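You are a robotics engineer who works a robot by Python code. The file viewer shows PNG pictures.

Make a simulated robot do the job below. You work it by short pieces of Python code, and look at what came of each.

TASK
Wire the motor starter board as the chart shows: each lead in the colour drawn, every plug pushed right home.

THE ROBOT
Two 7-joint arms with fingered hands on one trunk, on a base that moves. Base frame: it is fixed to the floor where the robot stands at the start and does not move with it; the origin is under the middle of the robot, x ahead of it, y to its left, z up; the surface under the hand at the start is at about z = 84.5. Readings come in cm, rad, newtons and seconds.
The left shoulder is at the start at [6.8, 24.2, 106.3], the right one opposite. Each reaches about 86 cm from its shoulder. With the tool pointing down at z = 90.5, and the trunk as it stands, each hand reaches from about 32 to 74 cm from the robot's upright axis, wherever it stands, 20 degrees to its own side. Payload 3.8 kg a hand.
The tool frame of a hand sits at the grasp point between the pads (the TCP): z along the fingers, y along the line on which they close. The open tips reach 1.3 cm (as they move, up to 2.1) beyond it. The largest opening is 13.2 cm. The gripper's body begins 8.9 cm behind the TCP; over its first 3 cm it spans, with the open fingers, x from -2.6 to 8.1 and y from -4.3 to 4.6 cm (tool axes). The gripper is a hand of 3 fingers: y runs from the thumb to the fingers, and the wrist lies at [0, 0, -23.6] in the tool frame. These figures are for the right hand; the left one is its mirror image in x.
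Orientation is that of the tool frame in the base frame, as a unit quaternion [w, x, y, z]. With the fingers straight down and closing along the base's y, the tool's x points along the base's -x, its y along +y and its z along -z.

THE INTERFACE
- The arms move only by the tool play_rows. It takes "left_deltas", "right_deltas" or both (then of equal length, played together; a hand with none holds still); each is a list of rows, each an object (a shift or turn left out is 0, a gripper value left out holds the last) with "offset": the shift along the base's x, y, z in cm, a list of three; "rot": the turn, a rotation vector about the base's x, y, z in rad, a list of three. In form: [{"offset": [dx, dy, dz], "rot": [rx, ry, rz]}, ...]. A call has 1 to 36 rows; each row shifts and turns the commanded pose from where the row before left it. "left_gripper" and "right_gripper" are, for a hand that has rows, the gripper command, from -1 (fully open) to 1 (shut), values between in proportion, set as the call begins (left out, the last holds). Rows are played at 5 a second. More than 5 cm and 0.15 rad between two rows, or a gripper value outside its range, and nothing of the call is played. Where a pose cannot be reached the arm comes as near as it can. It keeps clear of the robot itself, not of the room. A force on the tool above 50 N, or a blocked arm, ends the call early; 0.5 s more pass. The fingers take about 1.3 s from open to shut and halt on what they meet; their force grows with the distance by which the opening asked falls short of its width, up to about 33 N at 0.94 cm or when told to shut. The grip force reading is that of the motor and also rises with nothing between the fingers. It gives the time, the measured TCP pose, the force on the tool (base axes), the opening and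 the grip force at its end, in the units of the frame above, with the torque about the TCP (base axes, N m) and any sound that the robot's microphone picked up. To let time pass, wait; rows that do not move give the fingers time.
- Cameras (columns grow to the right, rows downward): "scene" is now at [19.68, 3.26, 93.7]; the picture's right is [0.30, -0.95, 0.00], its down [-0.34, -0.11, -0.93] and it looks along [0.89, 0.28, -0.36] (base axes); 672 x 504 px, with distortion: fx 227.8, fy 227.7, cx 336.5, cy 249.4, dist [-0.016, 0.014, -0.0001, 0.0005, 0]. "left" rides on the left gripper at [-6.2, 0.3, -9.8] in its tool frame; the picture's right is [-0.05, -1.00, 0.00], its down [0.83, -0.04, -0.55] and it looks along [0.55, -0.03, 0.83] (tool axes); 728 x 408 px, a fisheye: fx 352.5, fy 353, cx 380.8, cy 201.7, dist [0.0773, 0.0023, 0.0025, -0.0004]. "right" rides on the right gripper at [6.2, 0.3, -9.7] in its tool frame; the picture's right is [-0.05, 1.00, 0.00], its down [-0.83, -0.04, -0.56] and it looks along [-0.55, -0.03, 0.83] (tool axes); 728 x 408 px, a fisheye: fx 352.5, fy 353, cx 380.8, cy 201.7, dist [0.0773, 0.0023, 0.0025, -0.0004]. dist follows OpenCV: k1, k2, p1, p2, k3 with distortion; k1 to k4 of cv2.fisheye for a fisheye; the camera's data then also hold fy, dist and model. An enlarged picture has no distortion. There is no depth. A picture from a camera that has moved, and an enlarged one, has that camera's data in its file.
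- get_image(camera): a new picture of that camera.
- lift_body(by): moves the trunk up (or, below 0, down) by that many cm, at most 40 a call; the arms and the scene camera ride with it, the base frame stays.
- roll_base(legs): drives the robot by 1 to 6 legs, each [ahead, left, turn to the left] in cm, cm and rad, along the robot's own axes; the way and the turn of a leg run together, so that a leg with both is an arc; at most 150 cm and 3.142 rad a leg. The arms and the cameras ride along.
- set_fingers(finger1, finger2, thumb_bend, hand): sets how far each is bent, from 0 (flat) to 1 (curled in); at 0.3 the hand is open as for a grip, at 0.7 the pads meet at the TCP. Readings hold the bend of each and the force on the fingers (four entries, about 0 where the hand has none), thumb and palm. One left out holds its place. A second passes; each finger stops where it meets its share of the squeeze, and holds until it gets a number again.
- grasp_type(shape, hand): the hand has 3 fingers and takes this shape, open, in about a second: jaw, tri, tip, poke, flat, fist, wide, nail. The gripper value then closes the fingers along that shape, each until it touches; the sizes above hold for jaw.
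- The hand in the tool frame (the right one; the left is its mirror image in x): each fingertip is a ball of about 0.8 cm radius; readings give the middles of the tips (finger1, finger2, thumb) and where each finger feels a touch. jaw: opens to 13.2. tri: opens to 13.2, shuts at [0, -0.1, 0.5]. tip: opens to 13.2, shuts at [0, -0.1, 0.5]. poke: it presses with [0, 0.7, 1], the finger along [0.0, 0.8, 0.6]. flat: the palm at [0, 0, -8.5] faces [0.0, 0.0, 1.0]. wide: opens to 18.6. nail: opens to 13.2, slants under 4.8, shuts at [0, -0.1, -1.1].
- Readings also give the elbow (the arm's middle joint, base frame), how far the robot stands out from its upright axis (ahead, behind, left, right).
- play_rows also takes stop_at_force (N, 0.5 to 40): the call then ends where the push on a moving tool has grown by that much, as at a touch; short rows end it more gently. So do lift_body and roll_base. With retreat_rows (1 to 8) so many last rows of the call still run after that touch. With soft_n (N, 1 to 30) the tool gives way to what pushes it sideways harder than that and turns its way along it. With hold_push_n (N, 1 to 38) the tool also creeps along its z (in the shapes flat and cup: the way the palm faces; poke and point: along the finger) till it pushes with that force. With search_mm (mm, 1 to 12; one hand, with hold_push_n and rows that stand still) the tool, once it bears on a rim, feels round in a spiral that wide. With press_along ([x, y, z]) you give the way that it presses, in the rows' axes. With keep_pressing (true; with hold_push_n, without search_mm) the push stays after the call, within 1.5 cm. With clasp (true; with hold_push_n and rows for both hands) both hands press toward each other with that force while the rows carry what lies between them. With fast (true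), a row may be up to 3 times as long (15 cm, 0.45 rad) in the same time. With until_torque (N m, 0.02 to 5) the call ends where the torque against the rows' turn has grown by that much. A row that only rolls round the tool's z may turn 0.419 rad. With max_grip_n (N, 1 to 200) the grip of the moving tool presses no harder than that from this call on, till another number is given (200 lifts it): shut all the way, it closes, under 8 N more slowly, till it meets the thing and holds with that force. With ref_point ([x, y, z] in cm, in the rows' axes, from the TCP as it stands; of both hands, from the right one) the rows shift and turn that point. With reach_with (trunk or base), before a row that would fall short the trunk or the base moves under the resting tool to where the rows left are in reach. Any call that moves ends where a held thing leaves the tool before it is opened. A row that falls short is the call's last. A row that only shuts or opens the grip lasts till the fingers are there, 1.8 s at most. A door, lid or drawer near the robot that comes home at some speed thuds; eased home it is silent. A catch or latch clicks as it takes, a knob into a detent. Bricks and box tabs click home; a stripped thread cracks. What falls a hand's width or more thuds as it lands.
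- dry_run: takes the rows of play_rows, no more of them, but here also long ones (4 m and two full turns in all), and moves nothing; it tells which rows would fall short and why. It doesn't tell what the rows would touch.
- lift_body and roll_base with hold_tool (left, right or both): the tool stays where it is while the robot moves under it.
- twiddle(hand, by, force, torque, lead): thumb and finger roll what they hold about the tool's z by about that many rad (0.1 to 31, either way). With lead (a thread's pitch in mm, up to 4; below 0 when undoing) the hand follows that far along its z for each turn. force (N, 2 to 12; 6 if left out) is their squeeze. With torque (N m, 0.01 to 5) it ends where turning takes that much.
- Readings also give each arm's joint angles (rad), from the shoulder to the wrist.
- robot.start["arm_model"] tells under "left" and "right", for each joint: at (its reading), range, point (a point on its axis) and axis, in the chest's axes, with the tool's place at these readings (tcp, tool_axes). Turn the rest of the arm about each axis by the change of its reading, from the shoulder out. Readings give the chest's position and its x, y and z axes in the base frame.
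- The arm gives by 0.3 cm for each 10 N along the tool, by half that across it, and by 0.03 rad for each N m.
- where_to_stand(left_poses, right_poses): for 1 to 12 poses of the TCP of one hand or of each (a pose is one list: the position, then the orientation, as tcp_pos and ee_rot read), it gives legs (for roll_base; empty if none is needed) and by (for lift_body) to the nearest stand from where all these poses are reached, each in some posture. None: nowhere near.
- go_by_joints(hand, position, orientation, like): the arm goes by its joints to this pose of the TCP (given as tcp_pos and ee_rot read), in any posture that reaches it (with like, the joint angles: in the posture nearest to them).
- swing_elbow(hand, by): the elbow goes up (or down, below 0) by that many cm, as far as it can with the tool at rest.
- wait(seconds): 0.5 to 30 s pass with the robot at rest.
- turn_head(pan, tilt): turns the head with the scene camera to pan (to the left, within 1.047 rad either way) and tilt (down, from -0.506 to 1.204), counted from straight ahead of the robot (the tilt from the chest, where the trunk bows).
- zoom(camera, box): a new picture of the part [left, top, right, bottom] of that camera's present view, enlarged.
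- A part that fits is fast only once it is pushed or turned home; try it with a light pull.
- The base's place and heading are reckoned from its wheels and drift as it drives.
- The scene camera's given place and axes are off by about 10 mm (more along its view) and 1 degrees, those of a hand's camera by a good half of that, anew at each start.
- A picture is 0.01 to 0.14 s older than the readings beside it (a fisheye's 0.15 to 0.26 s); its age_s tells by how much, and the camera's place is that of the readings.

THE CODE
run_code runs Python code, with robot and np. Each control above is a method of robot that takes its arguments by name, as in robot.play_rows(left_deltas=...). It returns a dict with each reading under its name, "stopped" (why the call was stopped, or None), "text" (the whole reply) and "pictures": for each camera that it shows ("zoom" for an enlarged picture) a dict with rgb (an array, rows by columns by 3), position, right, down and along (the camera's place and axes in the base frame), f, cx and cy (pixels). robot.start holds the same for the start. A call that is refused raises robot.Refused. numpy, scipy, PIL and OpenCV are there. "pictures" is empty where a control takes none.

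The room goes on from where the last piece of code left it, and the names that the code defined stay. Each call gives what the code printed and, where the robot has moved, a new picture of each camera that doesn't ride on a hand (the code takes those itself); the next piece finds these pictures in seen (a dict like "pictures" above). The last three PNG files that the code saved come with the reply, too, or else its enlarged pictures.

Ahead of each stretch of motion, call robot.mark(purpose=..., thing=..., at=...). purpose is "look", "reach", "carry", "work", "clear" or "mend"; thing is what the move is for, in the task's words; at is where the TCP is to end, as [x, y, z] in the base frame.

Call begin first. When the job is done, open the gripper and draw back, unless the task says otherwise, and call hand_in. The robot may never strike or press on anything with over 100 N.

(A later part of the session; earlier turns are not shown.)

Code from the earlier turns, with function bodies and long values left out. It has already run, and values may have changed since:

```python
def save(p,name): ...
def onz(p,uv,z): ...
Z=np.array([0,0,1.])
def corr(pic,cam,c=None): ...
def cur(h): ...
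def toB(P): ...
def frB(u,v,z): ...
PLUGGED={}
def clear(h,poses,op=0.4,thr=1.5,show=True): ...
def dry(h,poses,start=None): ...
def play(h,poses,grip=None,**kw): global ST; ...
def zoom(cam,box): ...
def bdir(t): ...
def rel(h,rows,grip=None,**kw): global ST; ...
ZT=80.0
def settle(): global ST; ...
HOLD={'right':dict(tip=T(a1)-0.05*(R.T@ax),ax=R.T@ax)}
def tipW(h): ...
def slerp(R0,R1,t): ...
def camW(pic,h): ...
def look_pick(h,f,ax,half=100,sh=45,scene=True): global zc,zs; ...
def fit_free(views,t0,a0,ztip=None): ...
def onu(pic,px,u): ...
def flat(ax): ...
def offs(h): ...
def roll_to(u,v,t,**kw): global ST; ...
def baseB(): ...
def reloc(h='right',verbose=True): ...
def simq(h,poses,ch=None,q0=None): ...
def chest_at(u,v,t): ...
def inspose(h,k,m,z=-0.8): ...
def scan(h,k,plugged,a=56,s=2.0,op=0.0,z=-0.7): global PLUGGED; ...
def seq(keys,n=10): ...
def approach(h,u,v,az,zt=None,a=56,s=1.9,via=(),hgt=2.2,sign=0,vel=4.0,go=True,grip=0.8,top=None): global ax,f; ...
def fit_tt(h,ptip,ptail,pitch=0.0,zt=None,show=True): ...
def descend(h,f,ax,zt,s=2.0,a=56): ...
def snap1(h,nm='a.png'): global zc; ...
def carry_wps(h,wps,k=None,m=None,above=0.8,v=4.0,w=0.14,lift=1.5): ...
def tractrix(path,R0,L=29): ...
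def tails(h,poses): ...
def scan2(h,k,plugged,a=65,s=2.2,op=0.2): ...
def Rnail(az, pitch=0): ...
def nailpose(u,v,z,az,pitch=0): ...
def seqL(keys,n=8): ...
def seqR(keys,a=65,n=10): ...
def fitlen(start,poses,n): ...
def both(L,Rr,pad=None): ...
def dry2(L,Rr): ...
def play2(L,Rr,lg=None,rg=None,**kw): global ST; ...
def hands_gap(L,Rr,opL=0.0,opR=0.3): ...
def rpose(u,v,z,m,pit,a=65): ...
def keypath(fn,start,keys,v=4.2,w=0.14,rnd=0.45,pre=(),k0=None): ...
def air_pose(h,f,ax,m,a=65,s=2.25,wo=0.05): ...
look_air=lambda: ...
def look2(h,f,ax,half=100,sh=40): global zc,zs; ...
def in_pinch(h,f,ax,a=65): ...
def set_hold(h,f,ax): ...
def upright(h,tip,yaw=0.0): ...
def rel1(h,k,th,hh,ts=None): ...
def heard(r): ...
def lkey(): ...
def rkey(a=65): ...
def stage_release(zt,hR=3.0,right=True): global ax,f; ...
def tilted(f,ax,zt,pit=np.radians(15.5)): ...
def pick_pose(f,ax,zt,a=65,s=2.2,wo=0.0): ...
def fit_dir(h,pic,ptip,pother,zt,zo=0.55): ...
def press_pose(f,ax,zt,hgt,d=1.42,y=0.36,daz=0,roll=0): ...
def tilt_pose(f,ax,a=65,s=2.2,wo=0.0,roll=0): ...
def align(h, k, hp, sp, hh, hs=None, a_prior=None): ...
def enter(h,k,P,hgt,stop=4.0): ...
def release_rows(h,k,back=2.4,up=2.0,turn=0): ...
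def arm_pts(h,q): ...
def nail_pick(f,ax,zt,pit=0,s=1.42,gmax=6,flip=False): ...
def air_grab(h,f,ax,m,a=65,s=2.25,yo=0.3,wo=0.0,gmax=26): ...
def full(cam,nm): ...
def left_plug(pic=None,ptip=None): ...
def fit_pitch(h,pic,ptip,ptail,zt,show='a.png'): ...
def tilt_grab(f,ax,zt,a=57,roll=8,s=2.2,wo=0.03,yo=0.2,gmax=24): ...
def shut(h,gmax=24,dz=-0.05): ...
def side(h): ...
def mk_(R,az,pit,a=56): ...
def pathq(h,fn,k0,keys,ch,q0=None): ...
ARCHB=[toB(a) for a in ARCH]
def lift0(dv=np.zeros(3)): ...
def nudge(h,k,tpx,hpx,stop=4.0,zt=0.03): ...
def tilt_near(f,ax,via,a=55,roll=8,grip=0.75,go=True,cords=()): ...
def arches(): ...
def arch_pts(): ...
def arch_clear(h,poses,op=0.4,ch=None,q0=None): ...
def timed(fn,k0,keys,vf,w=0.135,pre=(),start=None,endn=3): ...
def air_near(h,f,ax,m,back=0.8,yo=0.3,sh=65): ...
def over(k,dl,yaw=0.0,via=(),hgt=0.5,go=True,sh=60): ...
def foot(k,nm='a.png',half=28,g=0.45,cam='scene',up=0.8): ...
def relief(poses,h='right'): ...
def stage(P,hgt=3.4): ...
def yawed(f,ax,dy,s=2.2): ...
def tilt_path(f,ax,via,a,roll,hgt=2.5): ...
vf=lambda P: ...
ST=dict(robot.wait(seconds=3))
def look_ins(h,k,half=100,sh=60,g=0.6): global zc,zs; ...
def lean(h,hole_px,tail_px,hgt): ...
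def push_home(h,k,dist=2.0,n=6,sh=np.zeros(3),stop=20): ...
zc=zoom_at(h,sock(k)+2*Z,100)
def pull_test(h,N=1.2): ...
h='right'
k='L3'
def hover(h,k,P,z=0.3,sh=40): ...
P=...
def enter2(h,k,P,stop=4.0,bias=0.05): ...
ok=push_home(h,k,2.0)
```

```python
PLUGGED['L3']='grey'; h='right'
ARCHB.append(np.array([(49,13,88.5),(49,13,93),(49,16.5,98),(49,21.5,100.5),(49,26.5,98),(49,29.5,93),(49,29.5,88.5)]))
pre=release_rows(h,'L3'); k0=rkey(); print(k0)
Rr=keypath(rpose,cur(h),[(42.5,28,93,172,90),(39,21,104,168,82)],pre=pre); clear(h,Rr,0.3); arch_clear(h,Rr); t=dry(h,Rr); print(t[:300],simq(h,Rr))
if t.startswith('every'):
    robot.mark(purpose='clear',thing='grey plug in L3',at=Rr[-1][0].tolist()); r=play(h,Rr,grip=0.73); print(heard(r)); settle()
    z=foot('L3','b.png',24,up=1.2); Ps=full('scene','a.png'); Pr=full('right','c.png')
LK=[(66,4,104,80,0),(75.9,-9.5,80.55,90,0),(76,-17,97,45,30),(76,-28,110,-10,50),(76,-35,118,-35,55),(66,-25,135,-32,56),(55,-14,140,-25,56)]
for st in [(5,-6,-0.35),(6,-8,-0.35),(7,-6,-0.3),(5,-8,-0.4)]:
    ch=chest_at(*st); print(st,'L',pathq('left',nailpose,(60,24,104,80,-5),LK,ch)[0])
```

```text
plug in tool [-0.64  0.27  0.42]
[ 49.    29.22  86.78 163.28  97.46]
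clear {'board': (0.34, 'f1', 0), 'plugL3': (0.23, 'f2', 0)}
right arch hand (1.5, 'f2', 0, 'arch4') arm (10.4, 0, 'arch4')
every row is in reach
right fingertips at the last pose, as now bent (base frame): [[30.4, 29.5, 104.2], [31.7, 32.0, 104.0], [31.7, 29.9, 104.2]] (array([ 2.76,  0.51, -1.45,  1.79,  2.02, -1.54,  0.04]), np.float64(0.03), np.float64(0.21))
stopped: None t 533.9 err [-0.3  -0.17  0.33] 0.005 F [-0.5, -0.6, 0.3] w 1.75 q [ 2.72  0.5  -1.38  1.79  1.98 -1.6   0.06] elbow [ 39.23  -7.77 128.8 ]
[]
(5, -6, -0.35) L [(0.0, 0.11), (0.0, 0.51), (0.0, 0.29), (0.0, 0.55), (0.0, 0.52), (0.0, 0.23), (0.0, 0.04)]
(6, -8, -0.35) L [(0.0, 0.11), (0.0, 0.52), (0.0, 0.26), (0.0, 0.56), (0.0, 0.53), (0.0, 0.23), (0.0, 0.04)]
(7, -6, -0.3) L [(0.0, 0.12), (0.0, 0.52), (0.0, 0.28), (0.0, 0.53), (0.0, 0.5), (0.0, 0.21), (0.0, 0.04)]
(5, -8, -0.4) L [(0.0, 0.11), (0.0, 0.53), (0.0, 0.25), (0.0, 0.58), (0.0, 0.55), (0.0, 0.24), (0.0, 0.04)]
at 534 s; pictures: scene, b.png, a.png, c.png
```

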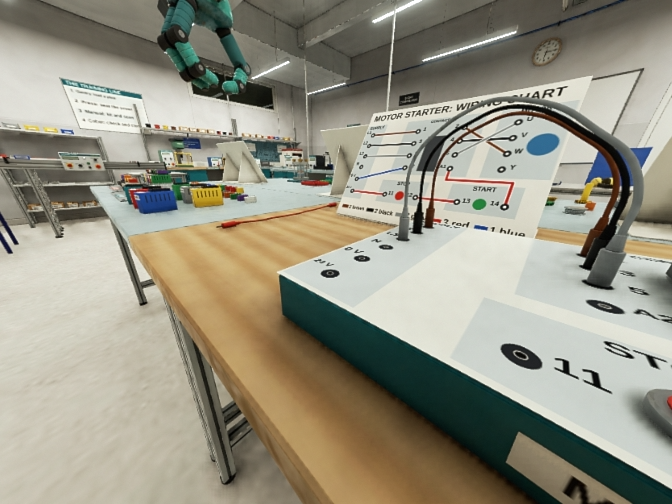

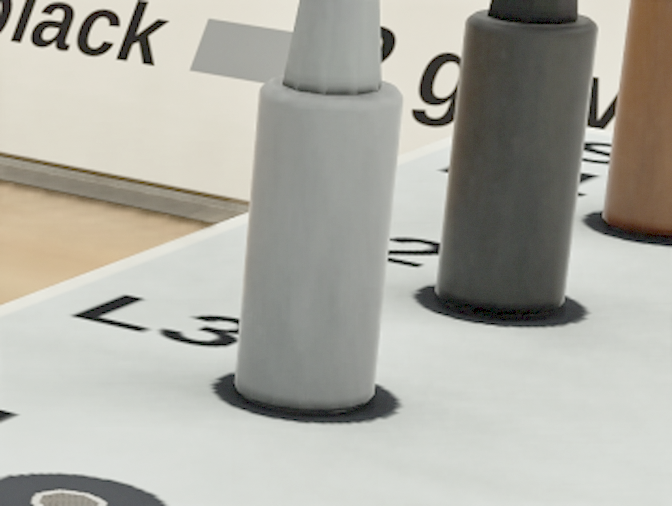

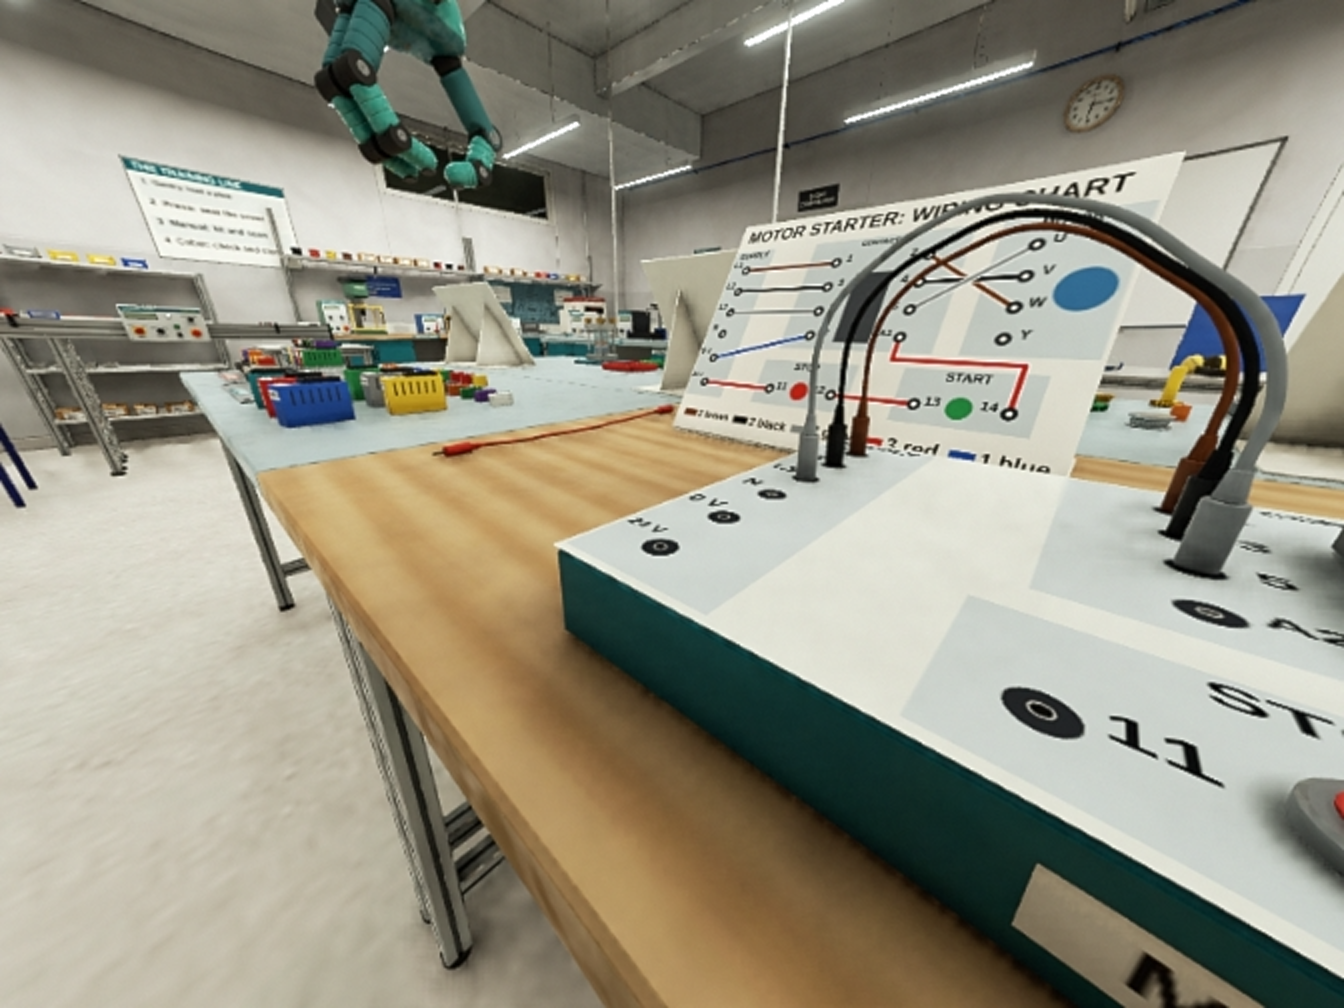

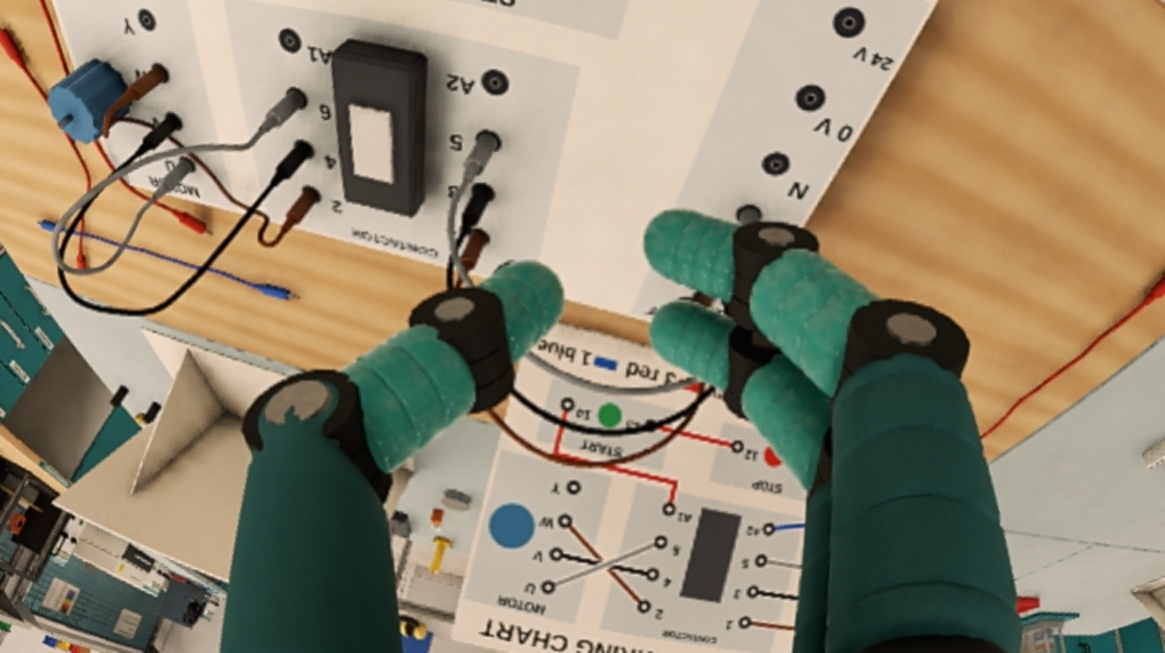

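```python
ps=corr(Ps,'scene'); print('arch tops',toB(onu(ps,[[515,98.5]],49)),toB(onu(ps,[[515,106.5]],53)),toB(onu(ps,[[518,113]],57)))
pr=camW(Pr,'right'); print('blue',toB(onz(pr,[[300/1.6,297/1.6],[255/1.6,286/1.6]],ZT+.55)))
robot.mark(purpose='reach',thing='blue lead for 0V-A2',at=frB(75.9,-9.5,84).tolist())
roll_to(6,-6,-0.33); settle(); reloc('right'); print(baseB(),lkey(),rkey())
h='left'
poses=keypath(nailpose,cur(h),[(66,8,104.5,80,0),(72,-5,96,85,0),(75.8,-9.5,87.5,90,0),(75.9,-9.8,83.5,90,0)],k0=lkey())
clear(h,poses,0.7,thr=3); arch_clear(h,poses+[nailpose(75.9,-9.5,80.5,90,0)]); print(dry(h,poses+[nailpose(75.9,-9.5,80.3,90,0)])[:200], simq(h,poses))
```

```text
arch tops [[57.2  22.71 99.84]] [[61.51 23.17 99.84]] [[65.72 23.28 99.74]]
blue [[ 75.32  -6.38  80.55]
 [ 75.67 -11.95  80.55]]
roll None 536.7 baseB [ 6.01 -6.58 -0.33]
scene {'14': [-0.1, 0.09], 'Y': [-0.1, 0.08], 'A1': [-0.1, 0.08], 'A2': [-0.07, 0.1], 'N': [-0.08, 0.08], '0V': [-0.1, 0.1], '11': [-0.1, 0.09], '12': [-0.09, 0.1], '13': [-0.1, 0.09]}
right {'Y': [-0.08, 0.12], 'A1': [-0.09, 0.17], 'A2': [-0.11, 0.23]}
SC 1.0001 ZB 84.5 +- 0.04 BP [0.511, -0.277, 0.29] {'left': [0.545, -0.411, -1.115, 0.006, -0.002, 0.005], 'right': [0.138, 0.16, -0.402, 0.002, -0.002, -0.011], 'scene': [0.201, -0.644, 1.524, 0.0, -0.01, -0.012]}
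rms [0.2, 0.3, 0.4, 0.2, 0.4, 0.4, 0.5, 0.3, 0.3, 0.8, 0.3, 0.1, 0.3, 0.4, 0.5, 0.7]
[ 6.11 -6.7  -0.33] [ 60.7   25.31 104.14  81.04  -5.27] [ 41.97  -9.09 104.32 144.44  82.  ]
clear {'table': (1.7, 'f1', 12)}
left arch hand (3.3, 'f2', 0, 'arch2') arm (4.1, 13, 'arch4')
every row is in reach
left fingertips at the last pose, as now bent (base frame): [[74.0, 13.0, 80.8], [74.6, 10.6, 80.8], [77.8, 12.9, 80.9]] (array([ 1.93,  0.79, -1.32,  0.91, -1.54,  1.54,  0.87]), np.float64(0.03), np.float64(0.12))
at 537 s; pictures: scene
```

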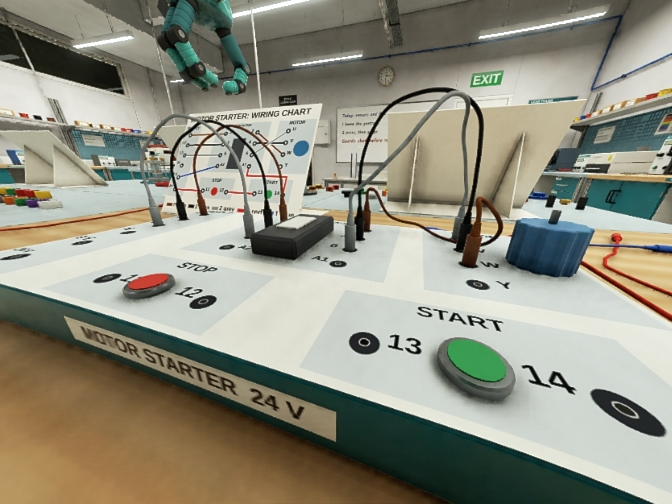

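```python
poses=keypath(nailpose,cur(h),[(66,8,104.5,80,0),(72,-5,96,85,0),(75.5,-9.3,87.5,91,0),(75.6,-9.6,83.5,92,0)],k0=lkey())
play(h,poses,grip=0.7); settle()
f=frB(75.5,-7.9,ZT+.55); ax=bdir(np.radians(92)); look_pick(h,f,ax,110,scene=False); Pl=full('left','b.png')
```

```text
stopped: None t 540.4 err [-0.09 -0.07  0.22] 0.005 F [0.1, 0.2, -0.8] w 1.96 q [ 1.91  0.81 -1.29  0.94 -1.56  1.55  0.92] elbow [ 54.95  10.31 107.22]
hand px tip,rear,tail [386.95 195.84 377.32 485.3  375.05 553.5 ]
at 541 s; pictures: scene, a.png, b.png
```

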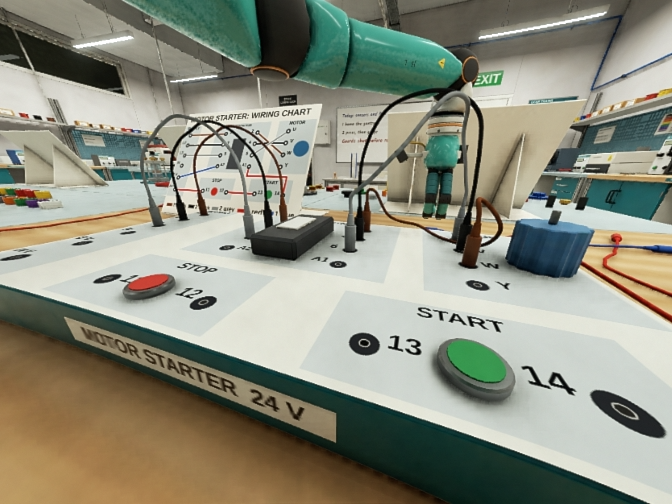

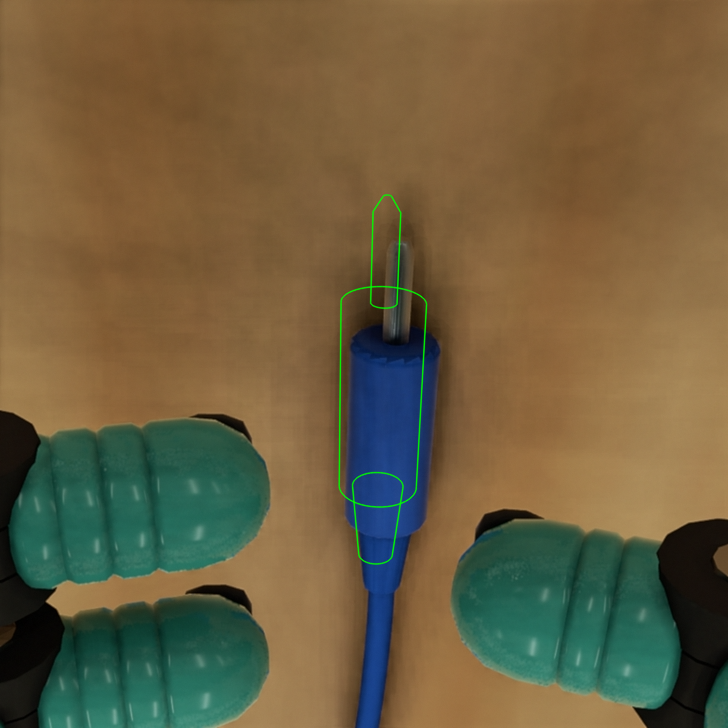

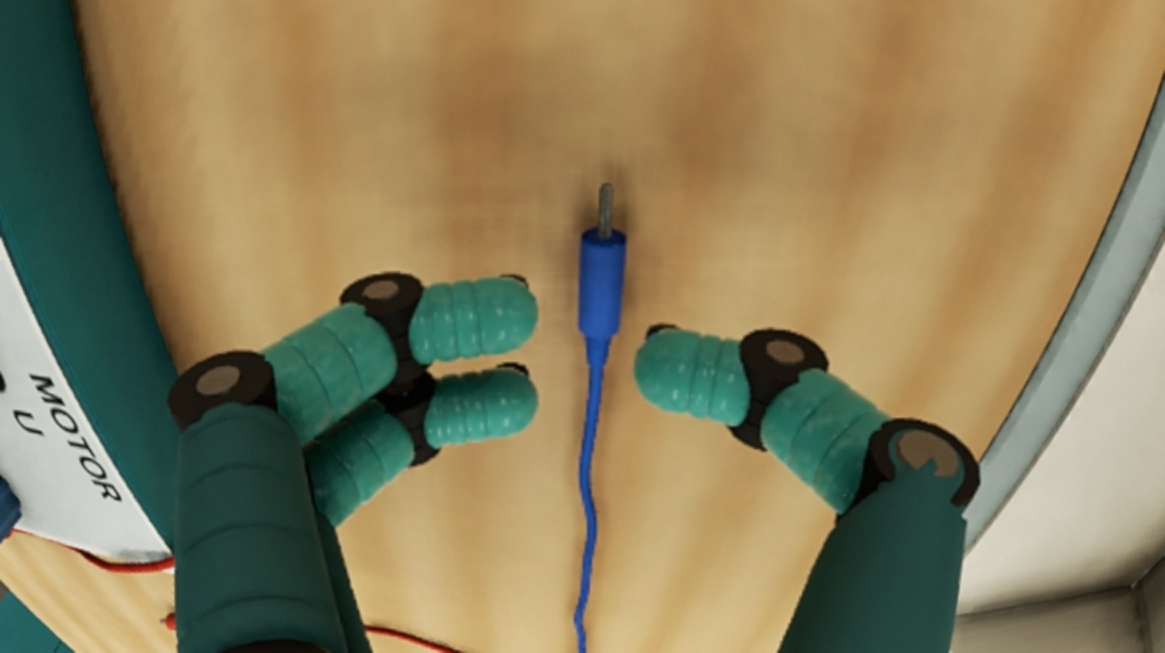

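```python
f,ax=fit_tt('left',(401,241),(382,586),show=False)
robot.mark(purpose='reach',thing='blue lead for 0V-A2',at=(f-1.42*ax).tolist())
P=nail_pick(f,ax,ZT)
```

```text
len 5.41 (5.36) front [75.69 -8.47 80.55] az 91.2
clear {'table': (-1.1, 'f1', 3)}
every row is in reach
stopped: None t 542.1 err [ 0.04 -0.   -0.18] 0.01 F [0.3, -0.3, -0.3] w 1.96 q [ 1.87  0.77 -1.3   0.9  -1.57  1.5   0.9 ] elbow [ 54.71   9.47 105.75]
stopped: None t 542.9 posB [75.82 -9.88 79.67] F [0.0, 0.0, 3.3] w 1.98 ff 0.1 fF [0.8, 1.3, 0.0, 0.0, 1.5, 0.0]
[0.81 0.79 0.84] [[-1.2, 1.74, -0.27], [1.07, 1.68, -0.28], [0.01, -1.92, -0.28]]
stopped: None t 543.6 posB [75.82 -9.9  79.67] F [-0.2, 0.1, 4.4] w 0.99 ff 3.2 fF [2.1, 1.8, 0.0, 0.1, 4.0, 0.0]
[0.85 0.79 0.99] [[-1.16, 1.15, -1.15], [1.09, 1.08, -1.09], [0.03, -1.35, -1.29]] [2.6, 3.1, 0.0, 0.1, 4.1, 0.0]
at 544 s; pictures: scene, a.png
```

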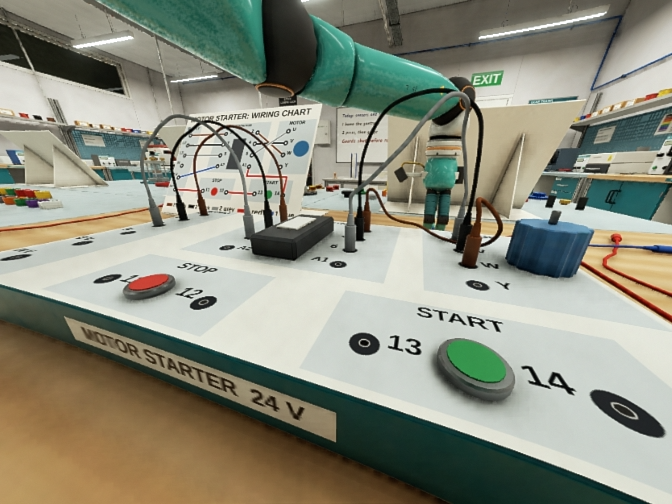

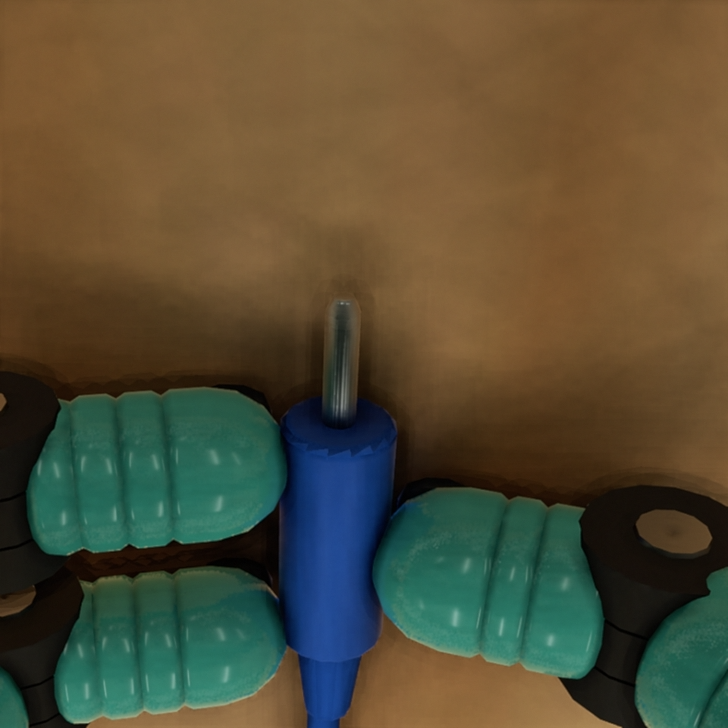

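```python
pre=lift0(); k0=lkey()+[0,0,2.8,0,0]
vf=lambda P: float(np.interp(P[2],[106,111,118.5,123],[3.8,2.0,2.0,3.4]))
L1=timed(nailpose,k0,[(76,-12.5,89,76,13),(76.3,-18,97,45,30),(77.5,-27,105.5,-2,47),(78,-36,111.5,-35,55),(77.5,-37,119.5,-40,56)],vf,w=0.14,pre=pre,endn=1)
L2=timed(nailpose,(77.5,-37,119.5,-40,56),[(68,-27,134,-33,56),(55.5,-14,140,-25,56)],lambda P:3.4,start=L1[-1],endn=5)
print(len(L1),len(L2)); L=L1+L2; hands_gap(L,[cur('right')]*len(L)); arch_clear('left',L,0); print(simq('left',L)); t=dry('left',L); print(t[:400])
```

```text
26 15
hands gap (13.7, 'wrist', 'wrist', 40)
left arch hand (13.2, 'f2', 4, 'arch0') arm (4.3, 0, 'arch4')
(array([ 2.93,  1.02, -1.22,  1.45, -1.61,  1.74, -0.62]), np.float64(0.03), np.float64(0.04))
every row is in reach
left fingertips at the last pose, as now bent (base frame): [[57.9, 3.3, 141.2], [56.7, 3.5, 139.1], [56.8, 0.9, 140.2]]
at 544 s; pictures: scene
```

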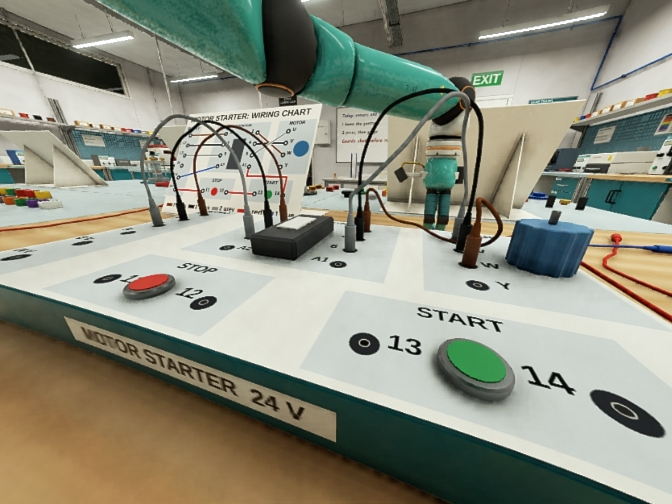

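```python
robot.mark(purpose='carry',thing='blue lead for 0V-A2',at=L[-1][0].tolist())
r=play('left',L1); print(ST['left_finger forces'],lkey()); zs=zoom('scene',[512,150,672,330]); save(zs,'a.png'); Pl=full('left','b.png')
```

```text
stopped: None t 549.7 err [ 0.16  0.23 -0.12] 0.005 F [-0.4, 0.1, 0.3] w 0.73 q [ 2.44  0.5  -1.31  0.7  -1.74  1.02 -1.1 ] elbow [ 48.81  -2.04 121.47]
[2.2, 2.4, 0.0, 0.0, 4.6, 0.0] [ 77.72 -36.82 119.37 -40.41  56.13]
at 550 s; pictures: scene, a.png, b.png
```

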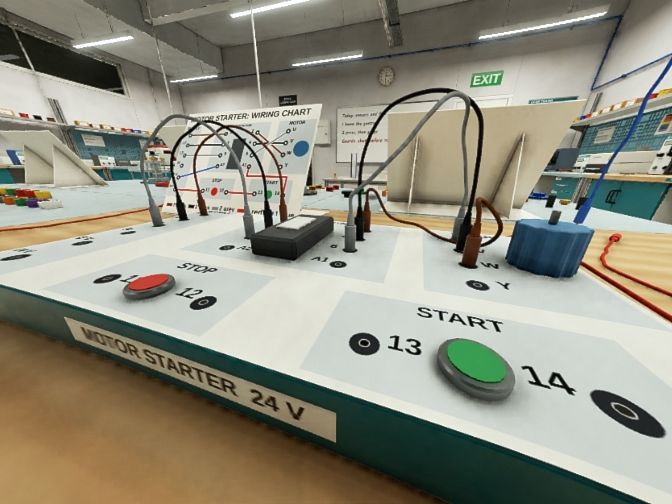

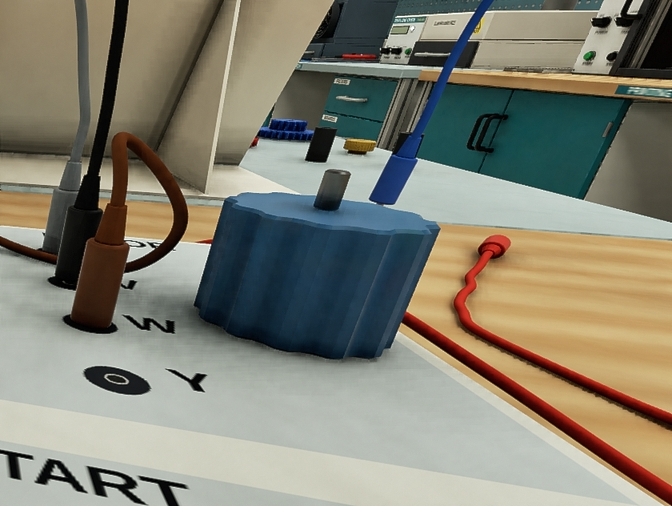

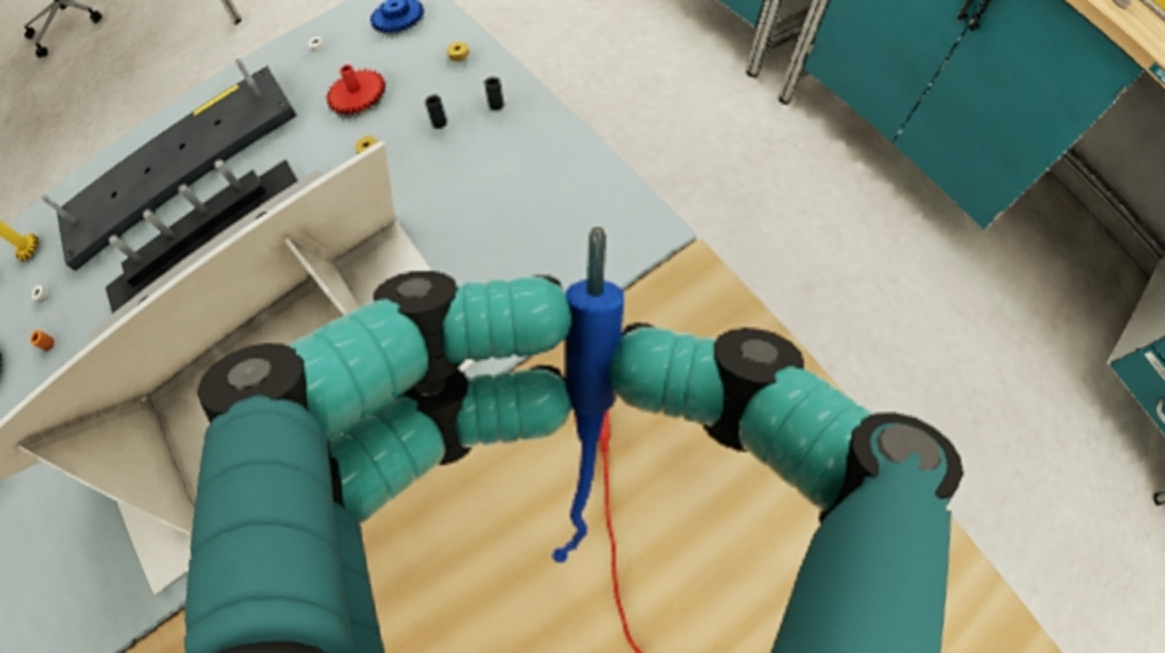

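```python
L2=timed(nailpose,lkey(),[(68,-27,134,-33,56),(55.5,-14,140,-25,56)],lambda P:3.4,start=cur('left'),endn=5); r=play('left',L2)
robot.mark(purpose='carry',thing='blue lead for 0V-A2',at=frB(47,21,139).tolist())
roll_to(-1,8.5,0.09); ST=dict(robot.turn_head(pan=0.35,tilt=0.36)); ST=dict(robot.wait(seconds=1.0)); reloc('right'); print(baseB(),lkey(),rkey())
print('       '+' '.join('%4d'%m for m in range(0,360,15))); scan2('right','A2',[],a=62,op=-0.3); scan2('right','0V',['A2'],a=58,op=-0.3)
L=timed(nailpose,lkey(),[(46.8,18.5,124,0,56)],lambda P:2.2,start=cur('left'),endn=5)
Rr=keypath(rpose,cur('right'),[(35.5,19,96,178,88),(37,18.3,91,180,90)],k0=rkey()); L,Rr=both(L,Rr,pad='right'); hands_gap(L,Rr); print(simq('left',L),simq('right',Rr)); ok=dry2(L,Rr); Ps=full('scene','a.png')
```

```text
stopped: None t 555.1 err [-0.49 -0.16 -0.07] 0.001 F [0.6, -0.3, 0.2] w 0.72 q [ 2.9   1.01 -1.16  1.46 -1.63  1.78 -0.61] elbow [ 42.31  15.49 133.8 ]
roll None 557.4 baseB [-1.21  8.51  0.08]
scene {'A1': [0.02, -0.38], 'A2': [0.16, -0.34], 'N': [0.25, -0.35], '0V': [0.23, -0.33], '24V': [0.26, -0.24], '11': [0.13, -0.29], '12': [0.06, -0.3]}
right {'Y': [-0.07, -0.22], 'A1': [0.04, -0.28], 'A2': [0.17, -0.33], '0V': [0.35, -0.32], '24V': [0.37, -0.27], '11': [0.25, -0.24]}
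SC 1.0 ZB 84.499 +- 0.04 BP [0.643, -0.305, 0.282] {'left': [0.55, -0.411, -1.109, 0.006, -0.002, 0.005], 'right': [0.137, 0.162, -0.406, 0.002, -0.002, -0.012], 'scene': [0.216, -0.648, 1.537, 0.0, -0.01, -0.012]}
rms [0.4, 0.2, 0.4, 0.4, 0.5, 0.3, 0.3, 0.8, 0.3, 0.0, 0.2, 0.4, 0.5, 0.7, 0.4, 0.6]
[-1.41  8.58  0.09] [ 46.39  21.95 139.94  -1.24  56.09] [ 32.48  21.11 104.33 168.44  82.01]
          0   15   30   45   60   75   90  105  120  135  150  165  180  195  210  225  240  255  270  285  300  315  330  345
r A2  -0.3 -1.0 -0.8 -0.6 -0.5  0.2  0.8  1.3  1.7  1.9  2.1  1.8  1.7  1.7  1.8  1.8  1.2  0.7 -0.0 -0.2 -0.1  0.1  0.6  0.6
r 0V   1.9  1.1  1.2  2.1  2.5  3.0  3.0  3.0  3.0  3.0  3.0  3.0  3.0  3.0  3.0  3.0  3.0  3.0  3.0  3.0  3.0  3.0  2.4  1.6
hands gap (11.9, 'wrist', 'wrist', 10)
(array([ 2.69,  1.08, -1.22,  2.  , -1.72,  1.66, -0.16]), np.float64(0.02), np.float64(0.09)) (array([ 2.53,  0.52, -1.6 ,  2.09,  1.55, -1.39,  0.11]), np.float64(0.0), np.float64(0.28))
every row is in reach
at 560 s; pictures: scene, a.png
```

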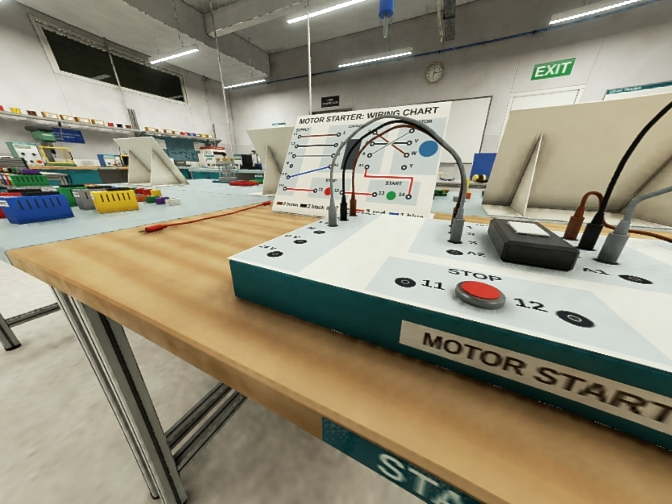

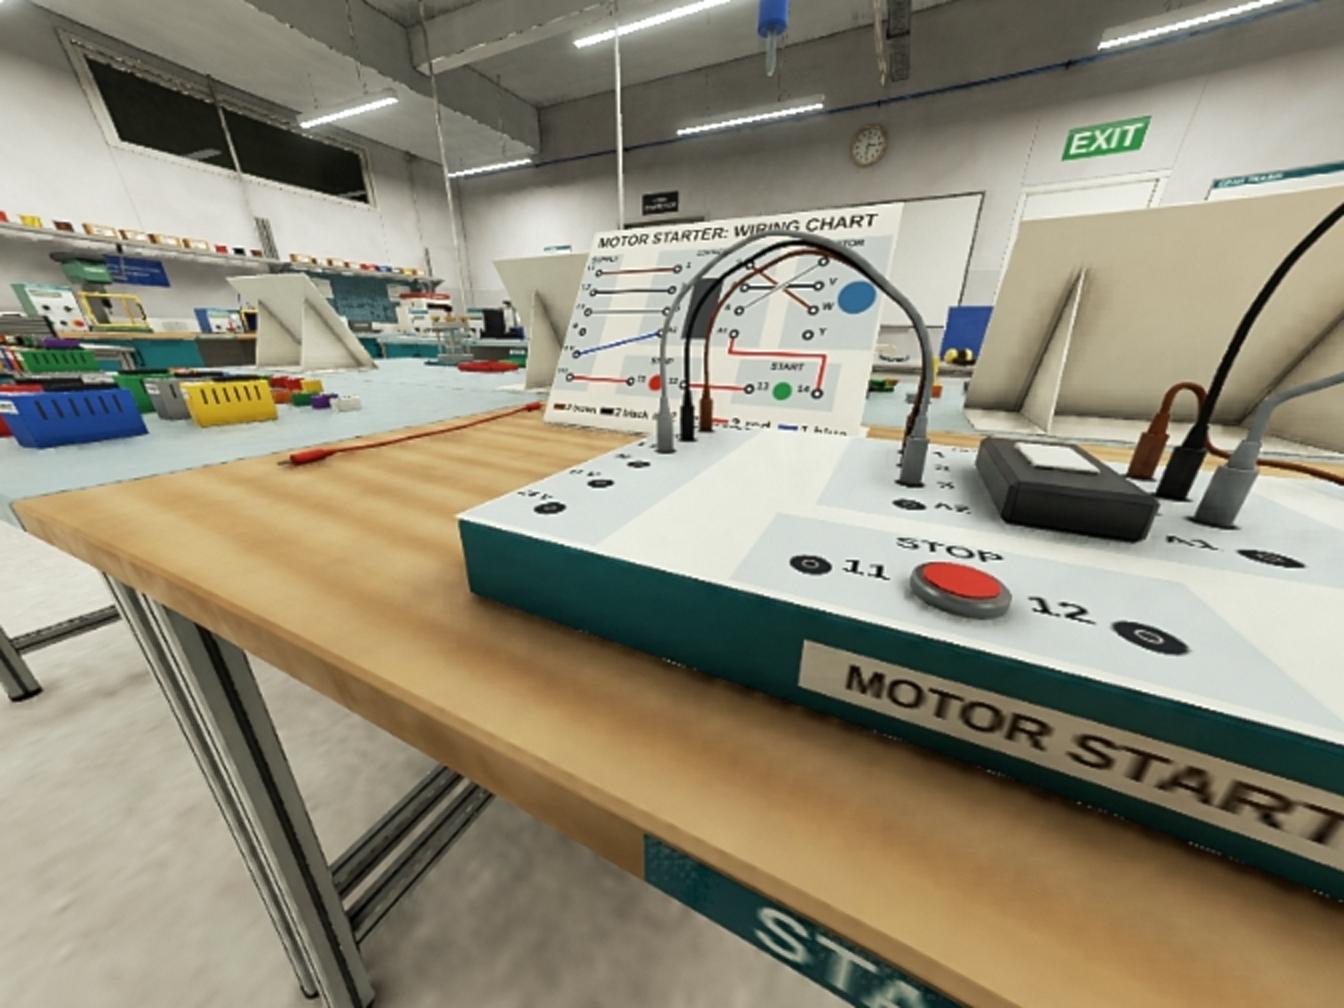

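```python
robot.mark(purpose='carry',thing='blue lead for 0V-A2',at=L[-1][0].tolist())
r=play2(L,Rr,rg=0.72); ST=dict(robot.wait(seconds=1.5)); h='right'
f=frB(43.5,18.5,88.4); ax=-Z.copy(); look2(h,f,ax,100,45)
```

```text
stopped: None t 562.2
  left err [ 0.21 -0.07  0.04] w 0.7 fF [2.5, 2.0, 0.1, 0.0, 4.7, 0.0] q [ 2.68  1.08 -1.21  1.99 -1.72  1.66 -0.17]
  right err [-0.11 -0.01 -0.2 ] w 1.77 fF [0.0, 0.0, 0.0, 0.1, 0.1, 0.0] q [ 2.52  0.52 -1.6   2.09  1.54 -1.4   0.11]
at 564 s; pictures: scene, a.png, b.png
```

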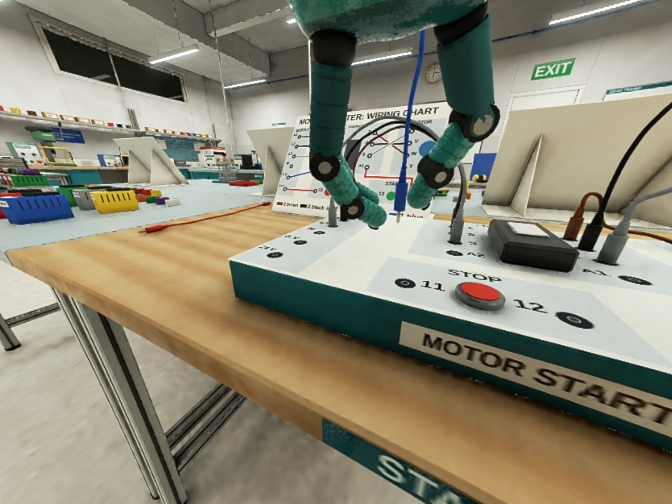

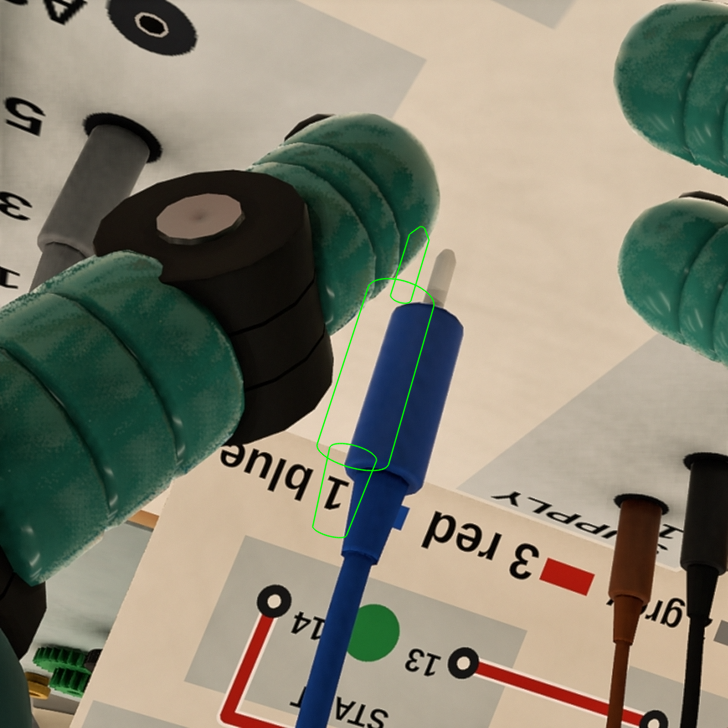

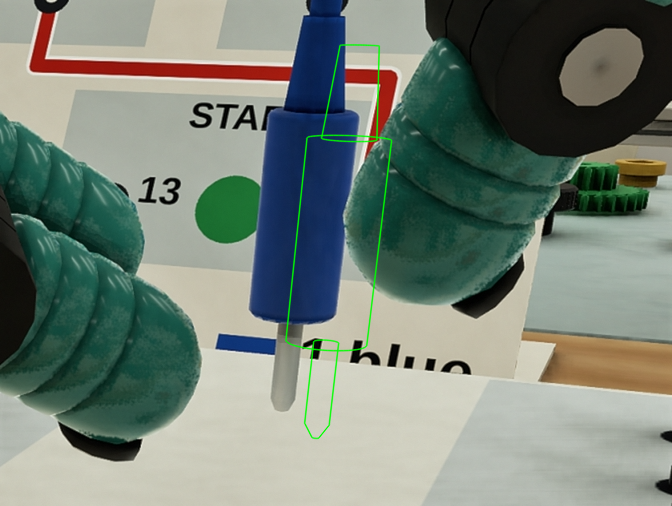

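```python
f,ax=fit_free([(camW(zc,h),{'tip':(449,251),'rear':(382,476),'tail':(360,555)},.03),(corr(zs,'scene'),{'tip':(283,411),'front':(292,315),'rear':(314,113),'tail':(324,16)},.04)],f+1.38*ax,ax)
robot.mark(purpose='reach',thing='hanging blue plug',at=(f-2.25*ax).tolist())
air_near('right',f,ax,180,sh=45)
```

```text
tip [43.24 18.97 87.4 ] az 13.9 pitch 86.3 res [ 0.  -1.  -0.2 -0.   0.2 -0.3 -0.4 -0.9  0.  -0.4  0.5 -0.3 -0.7 -0.1 -0.1]
clear {}
every row is in reach
stopped: None t 564.9 err [ 0.16 -0.01 -0.  ] 0.006 F [-0.1, 0.3, 0.7] w 1.77 q [ 2.51  0.56 -1.65  2.    1.46 -1.37  0.  ] elbow [ 38.34 -10.59 122.82]
at 565 s; pictures: scene, a.png, b.png
```

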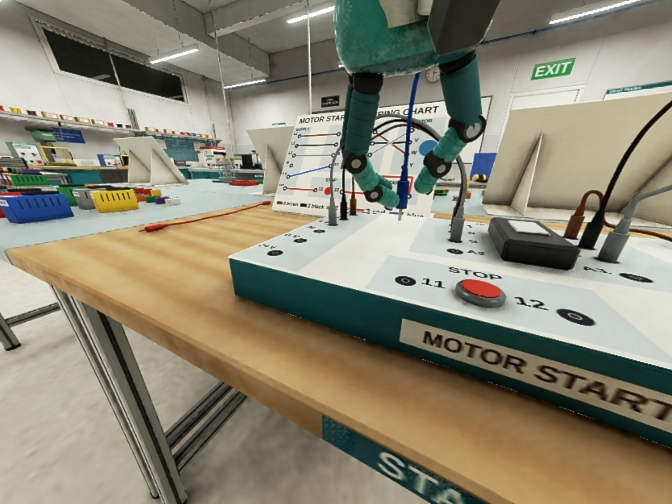

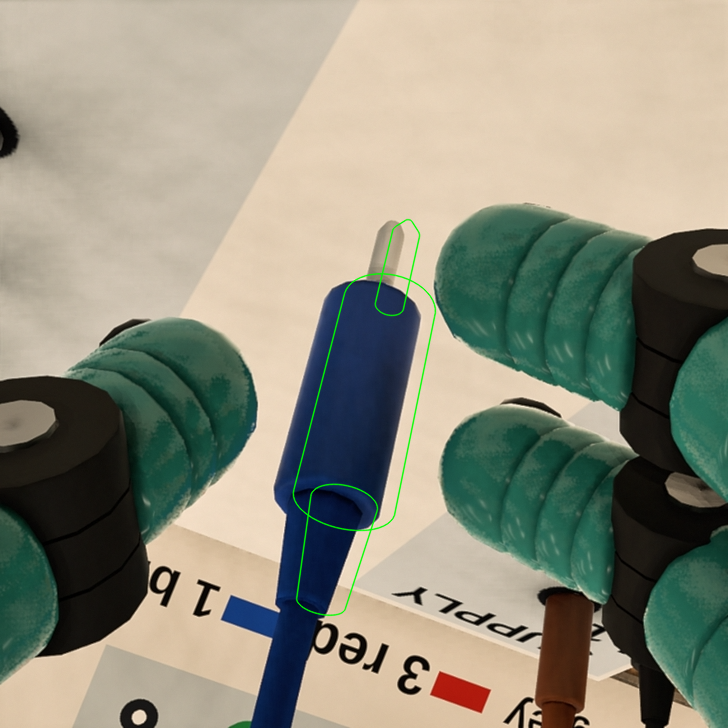

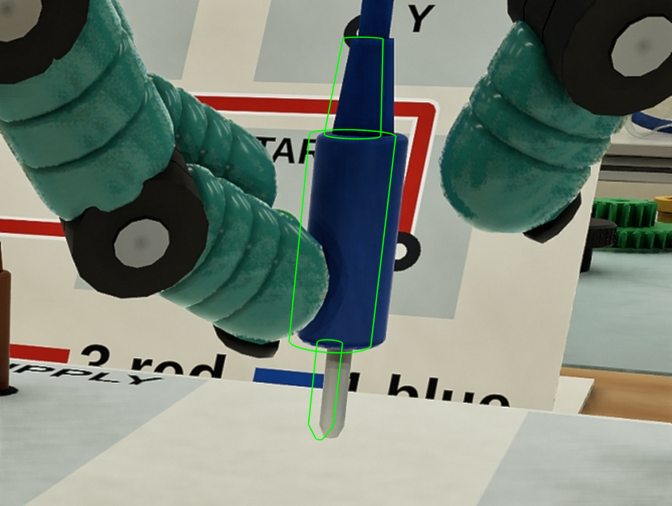

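```python
f,ax=fit_free([(camW(zc,h),{'tip':(393,222),'rear':(326,507),'tail':(300,605)},.03),(corr(zs,'scene'),{'tip':(331,437),'front':(340,342),'rear':(362,135),'tail':(374,39)},.04)],f+1.38*ax,ax)
air_grab(h,f,ax,180,s=2.3,wo=-0.08); settle(); print(ST['right_finger forces']); look2(h,f,ax,100,45)
```

```text
tip [43.38 18.84 87.39] az 12.7 pitch 87.8 res [ 0.   0.3  0.3 -0.1 -0.3  0.6  0.5 -0.1  0.5  0.4  0.1  0.7 -0.1  0.1  0. ]
shift [0.77 0.16 0.04]
stopped: None t 566.3 err [-0.16 -0.07  0.05] 0.005 F [-0.2, -0.3, 0.8] w 1.77 q [ 2.48  0.56 -1.66  1.97  1.47 -1.36 -0.04] elbow [ 38.38 -10.3  122.86]
front in pinch (p,n,w) [ 2.42  0.29 -0.11] axis [1. 0. 0.]
stopped: None t 567.4 posB [42.48 18.24 91.33] F [-0.1, -0.2, 0.5] w 0.33 ff 25.8 fF [0.0, 6.0, 0.1, 0.0, 5.8, 0.1]
[[1.2, -0.06, 0.05], [-1.21, 1.24, 0.58], [0.01, -0.61, 0.26]] span 2.24 [0.0, 16.9, 0.0, 0.0, 21.6, 0.1]
[0.0, 16.9, 0.0, 0.0, 21.6, 0.0]
at 568 s; pictures: scene, a.png, b.png
```

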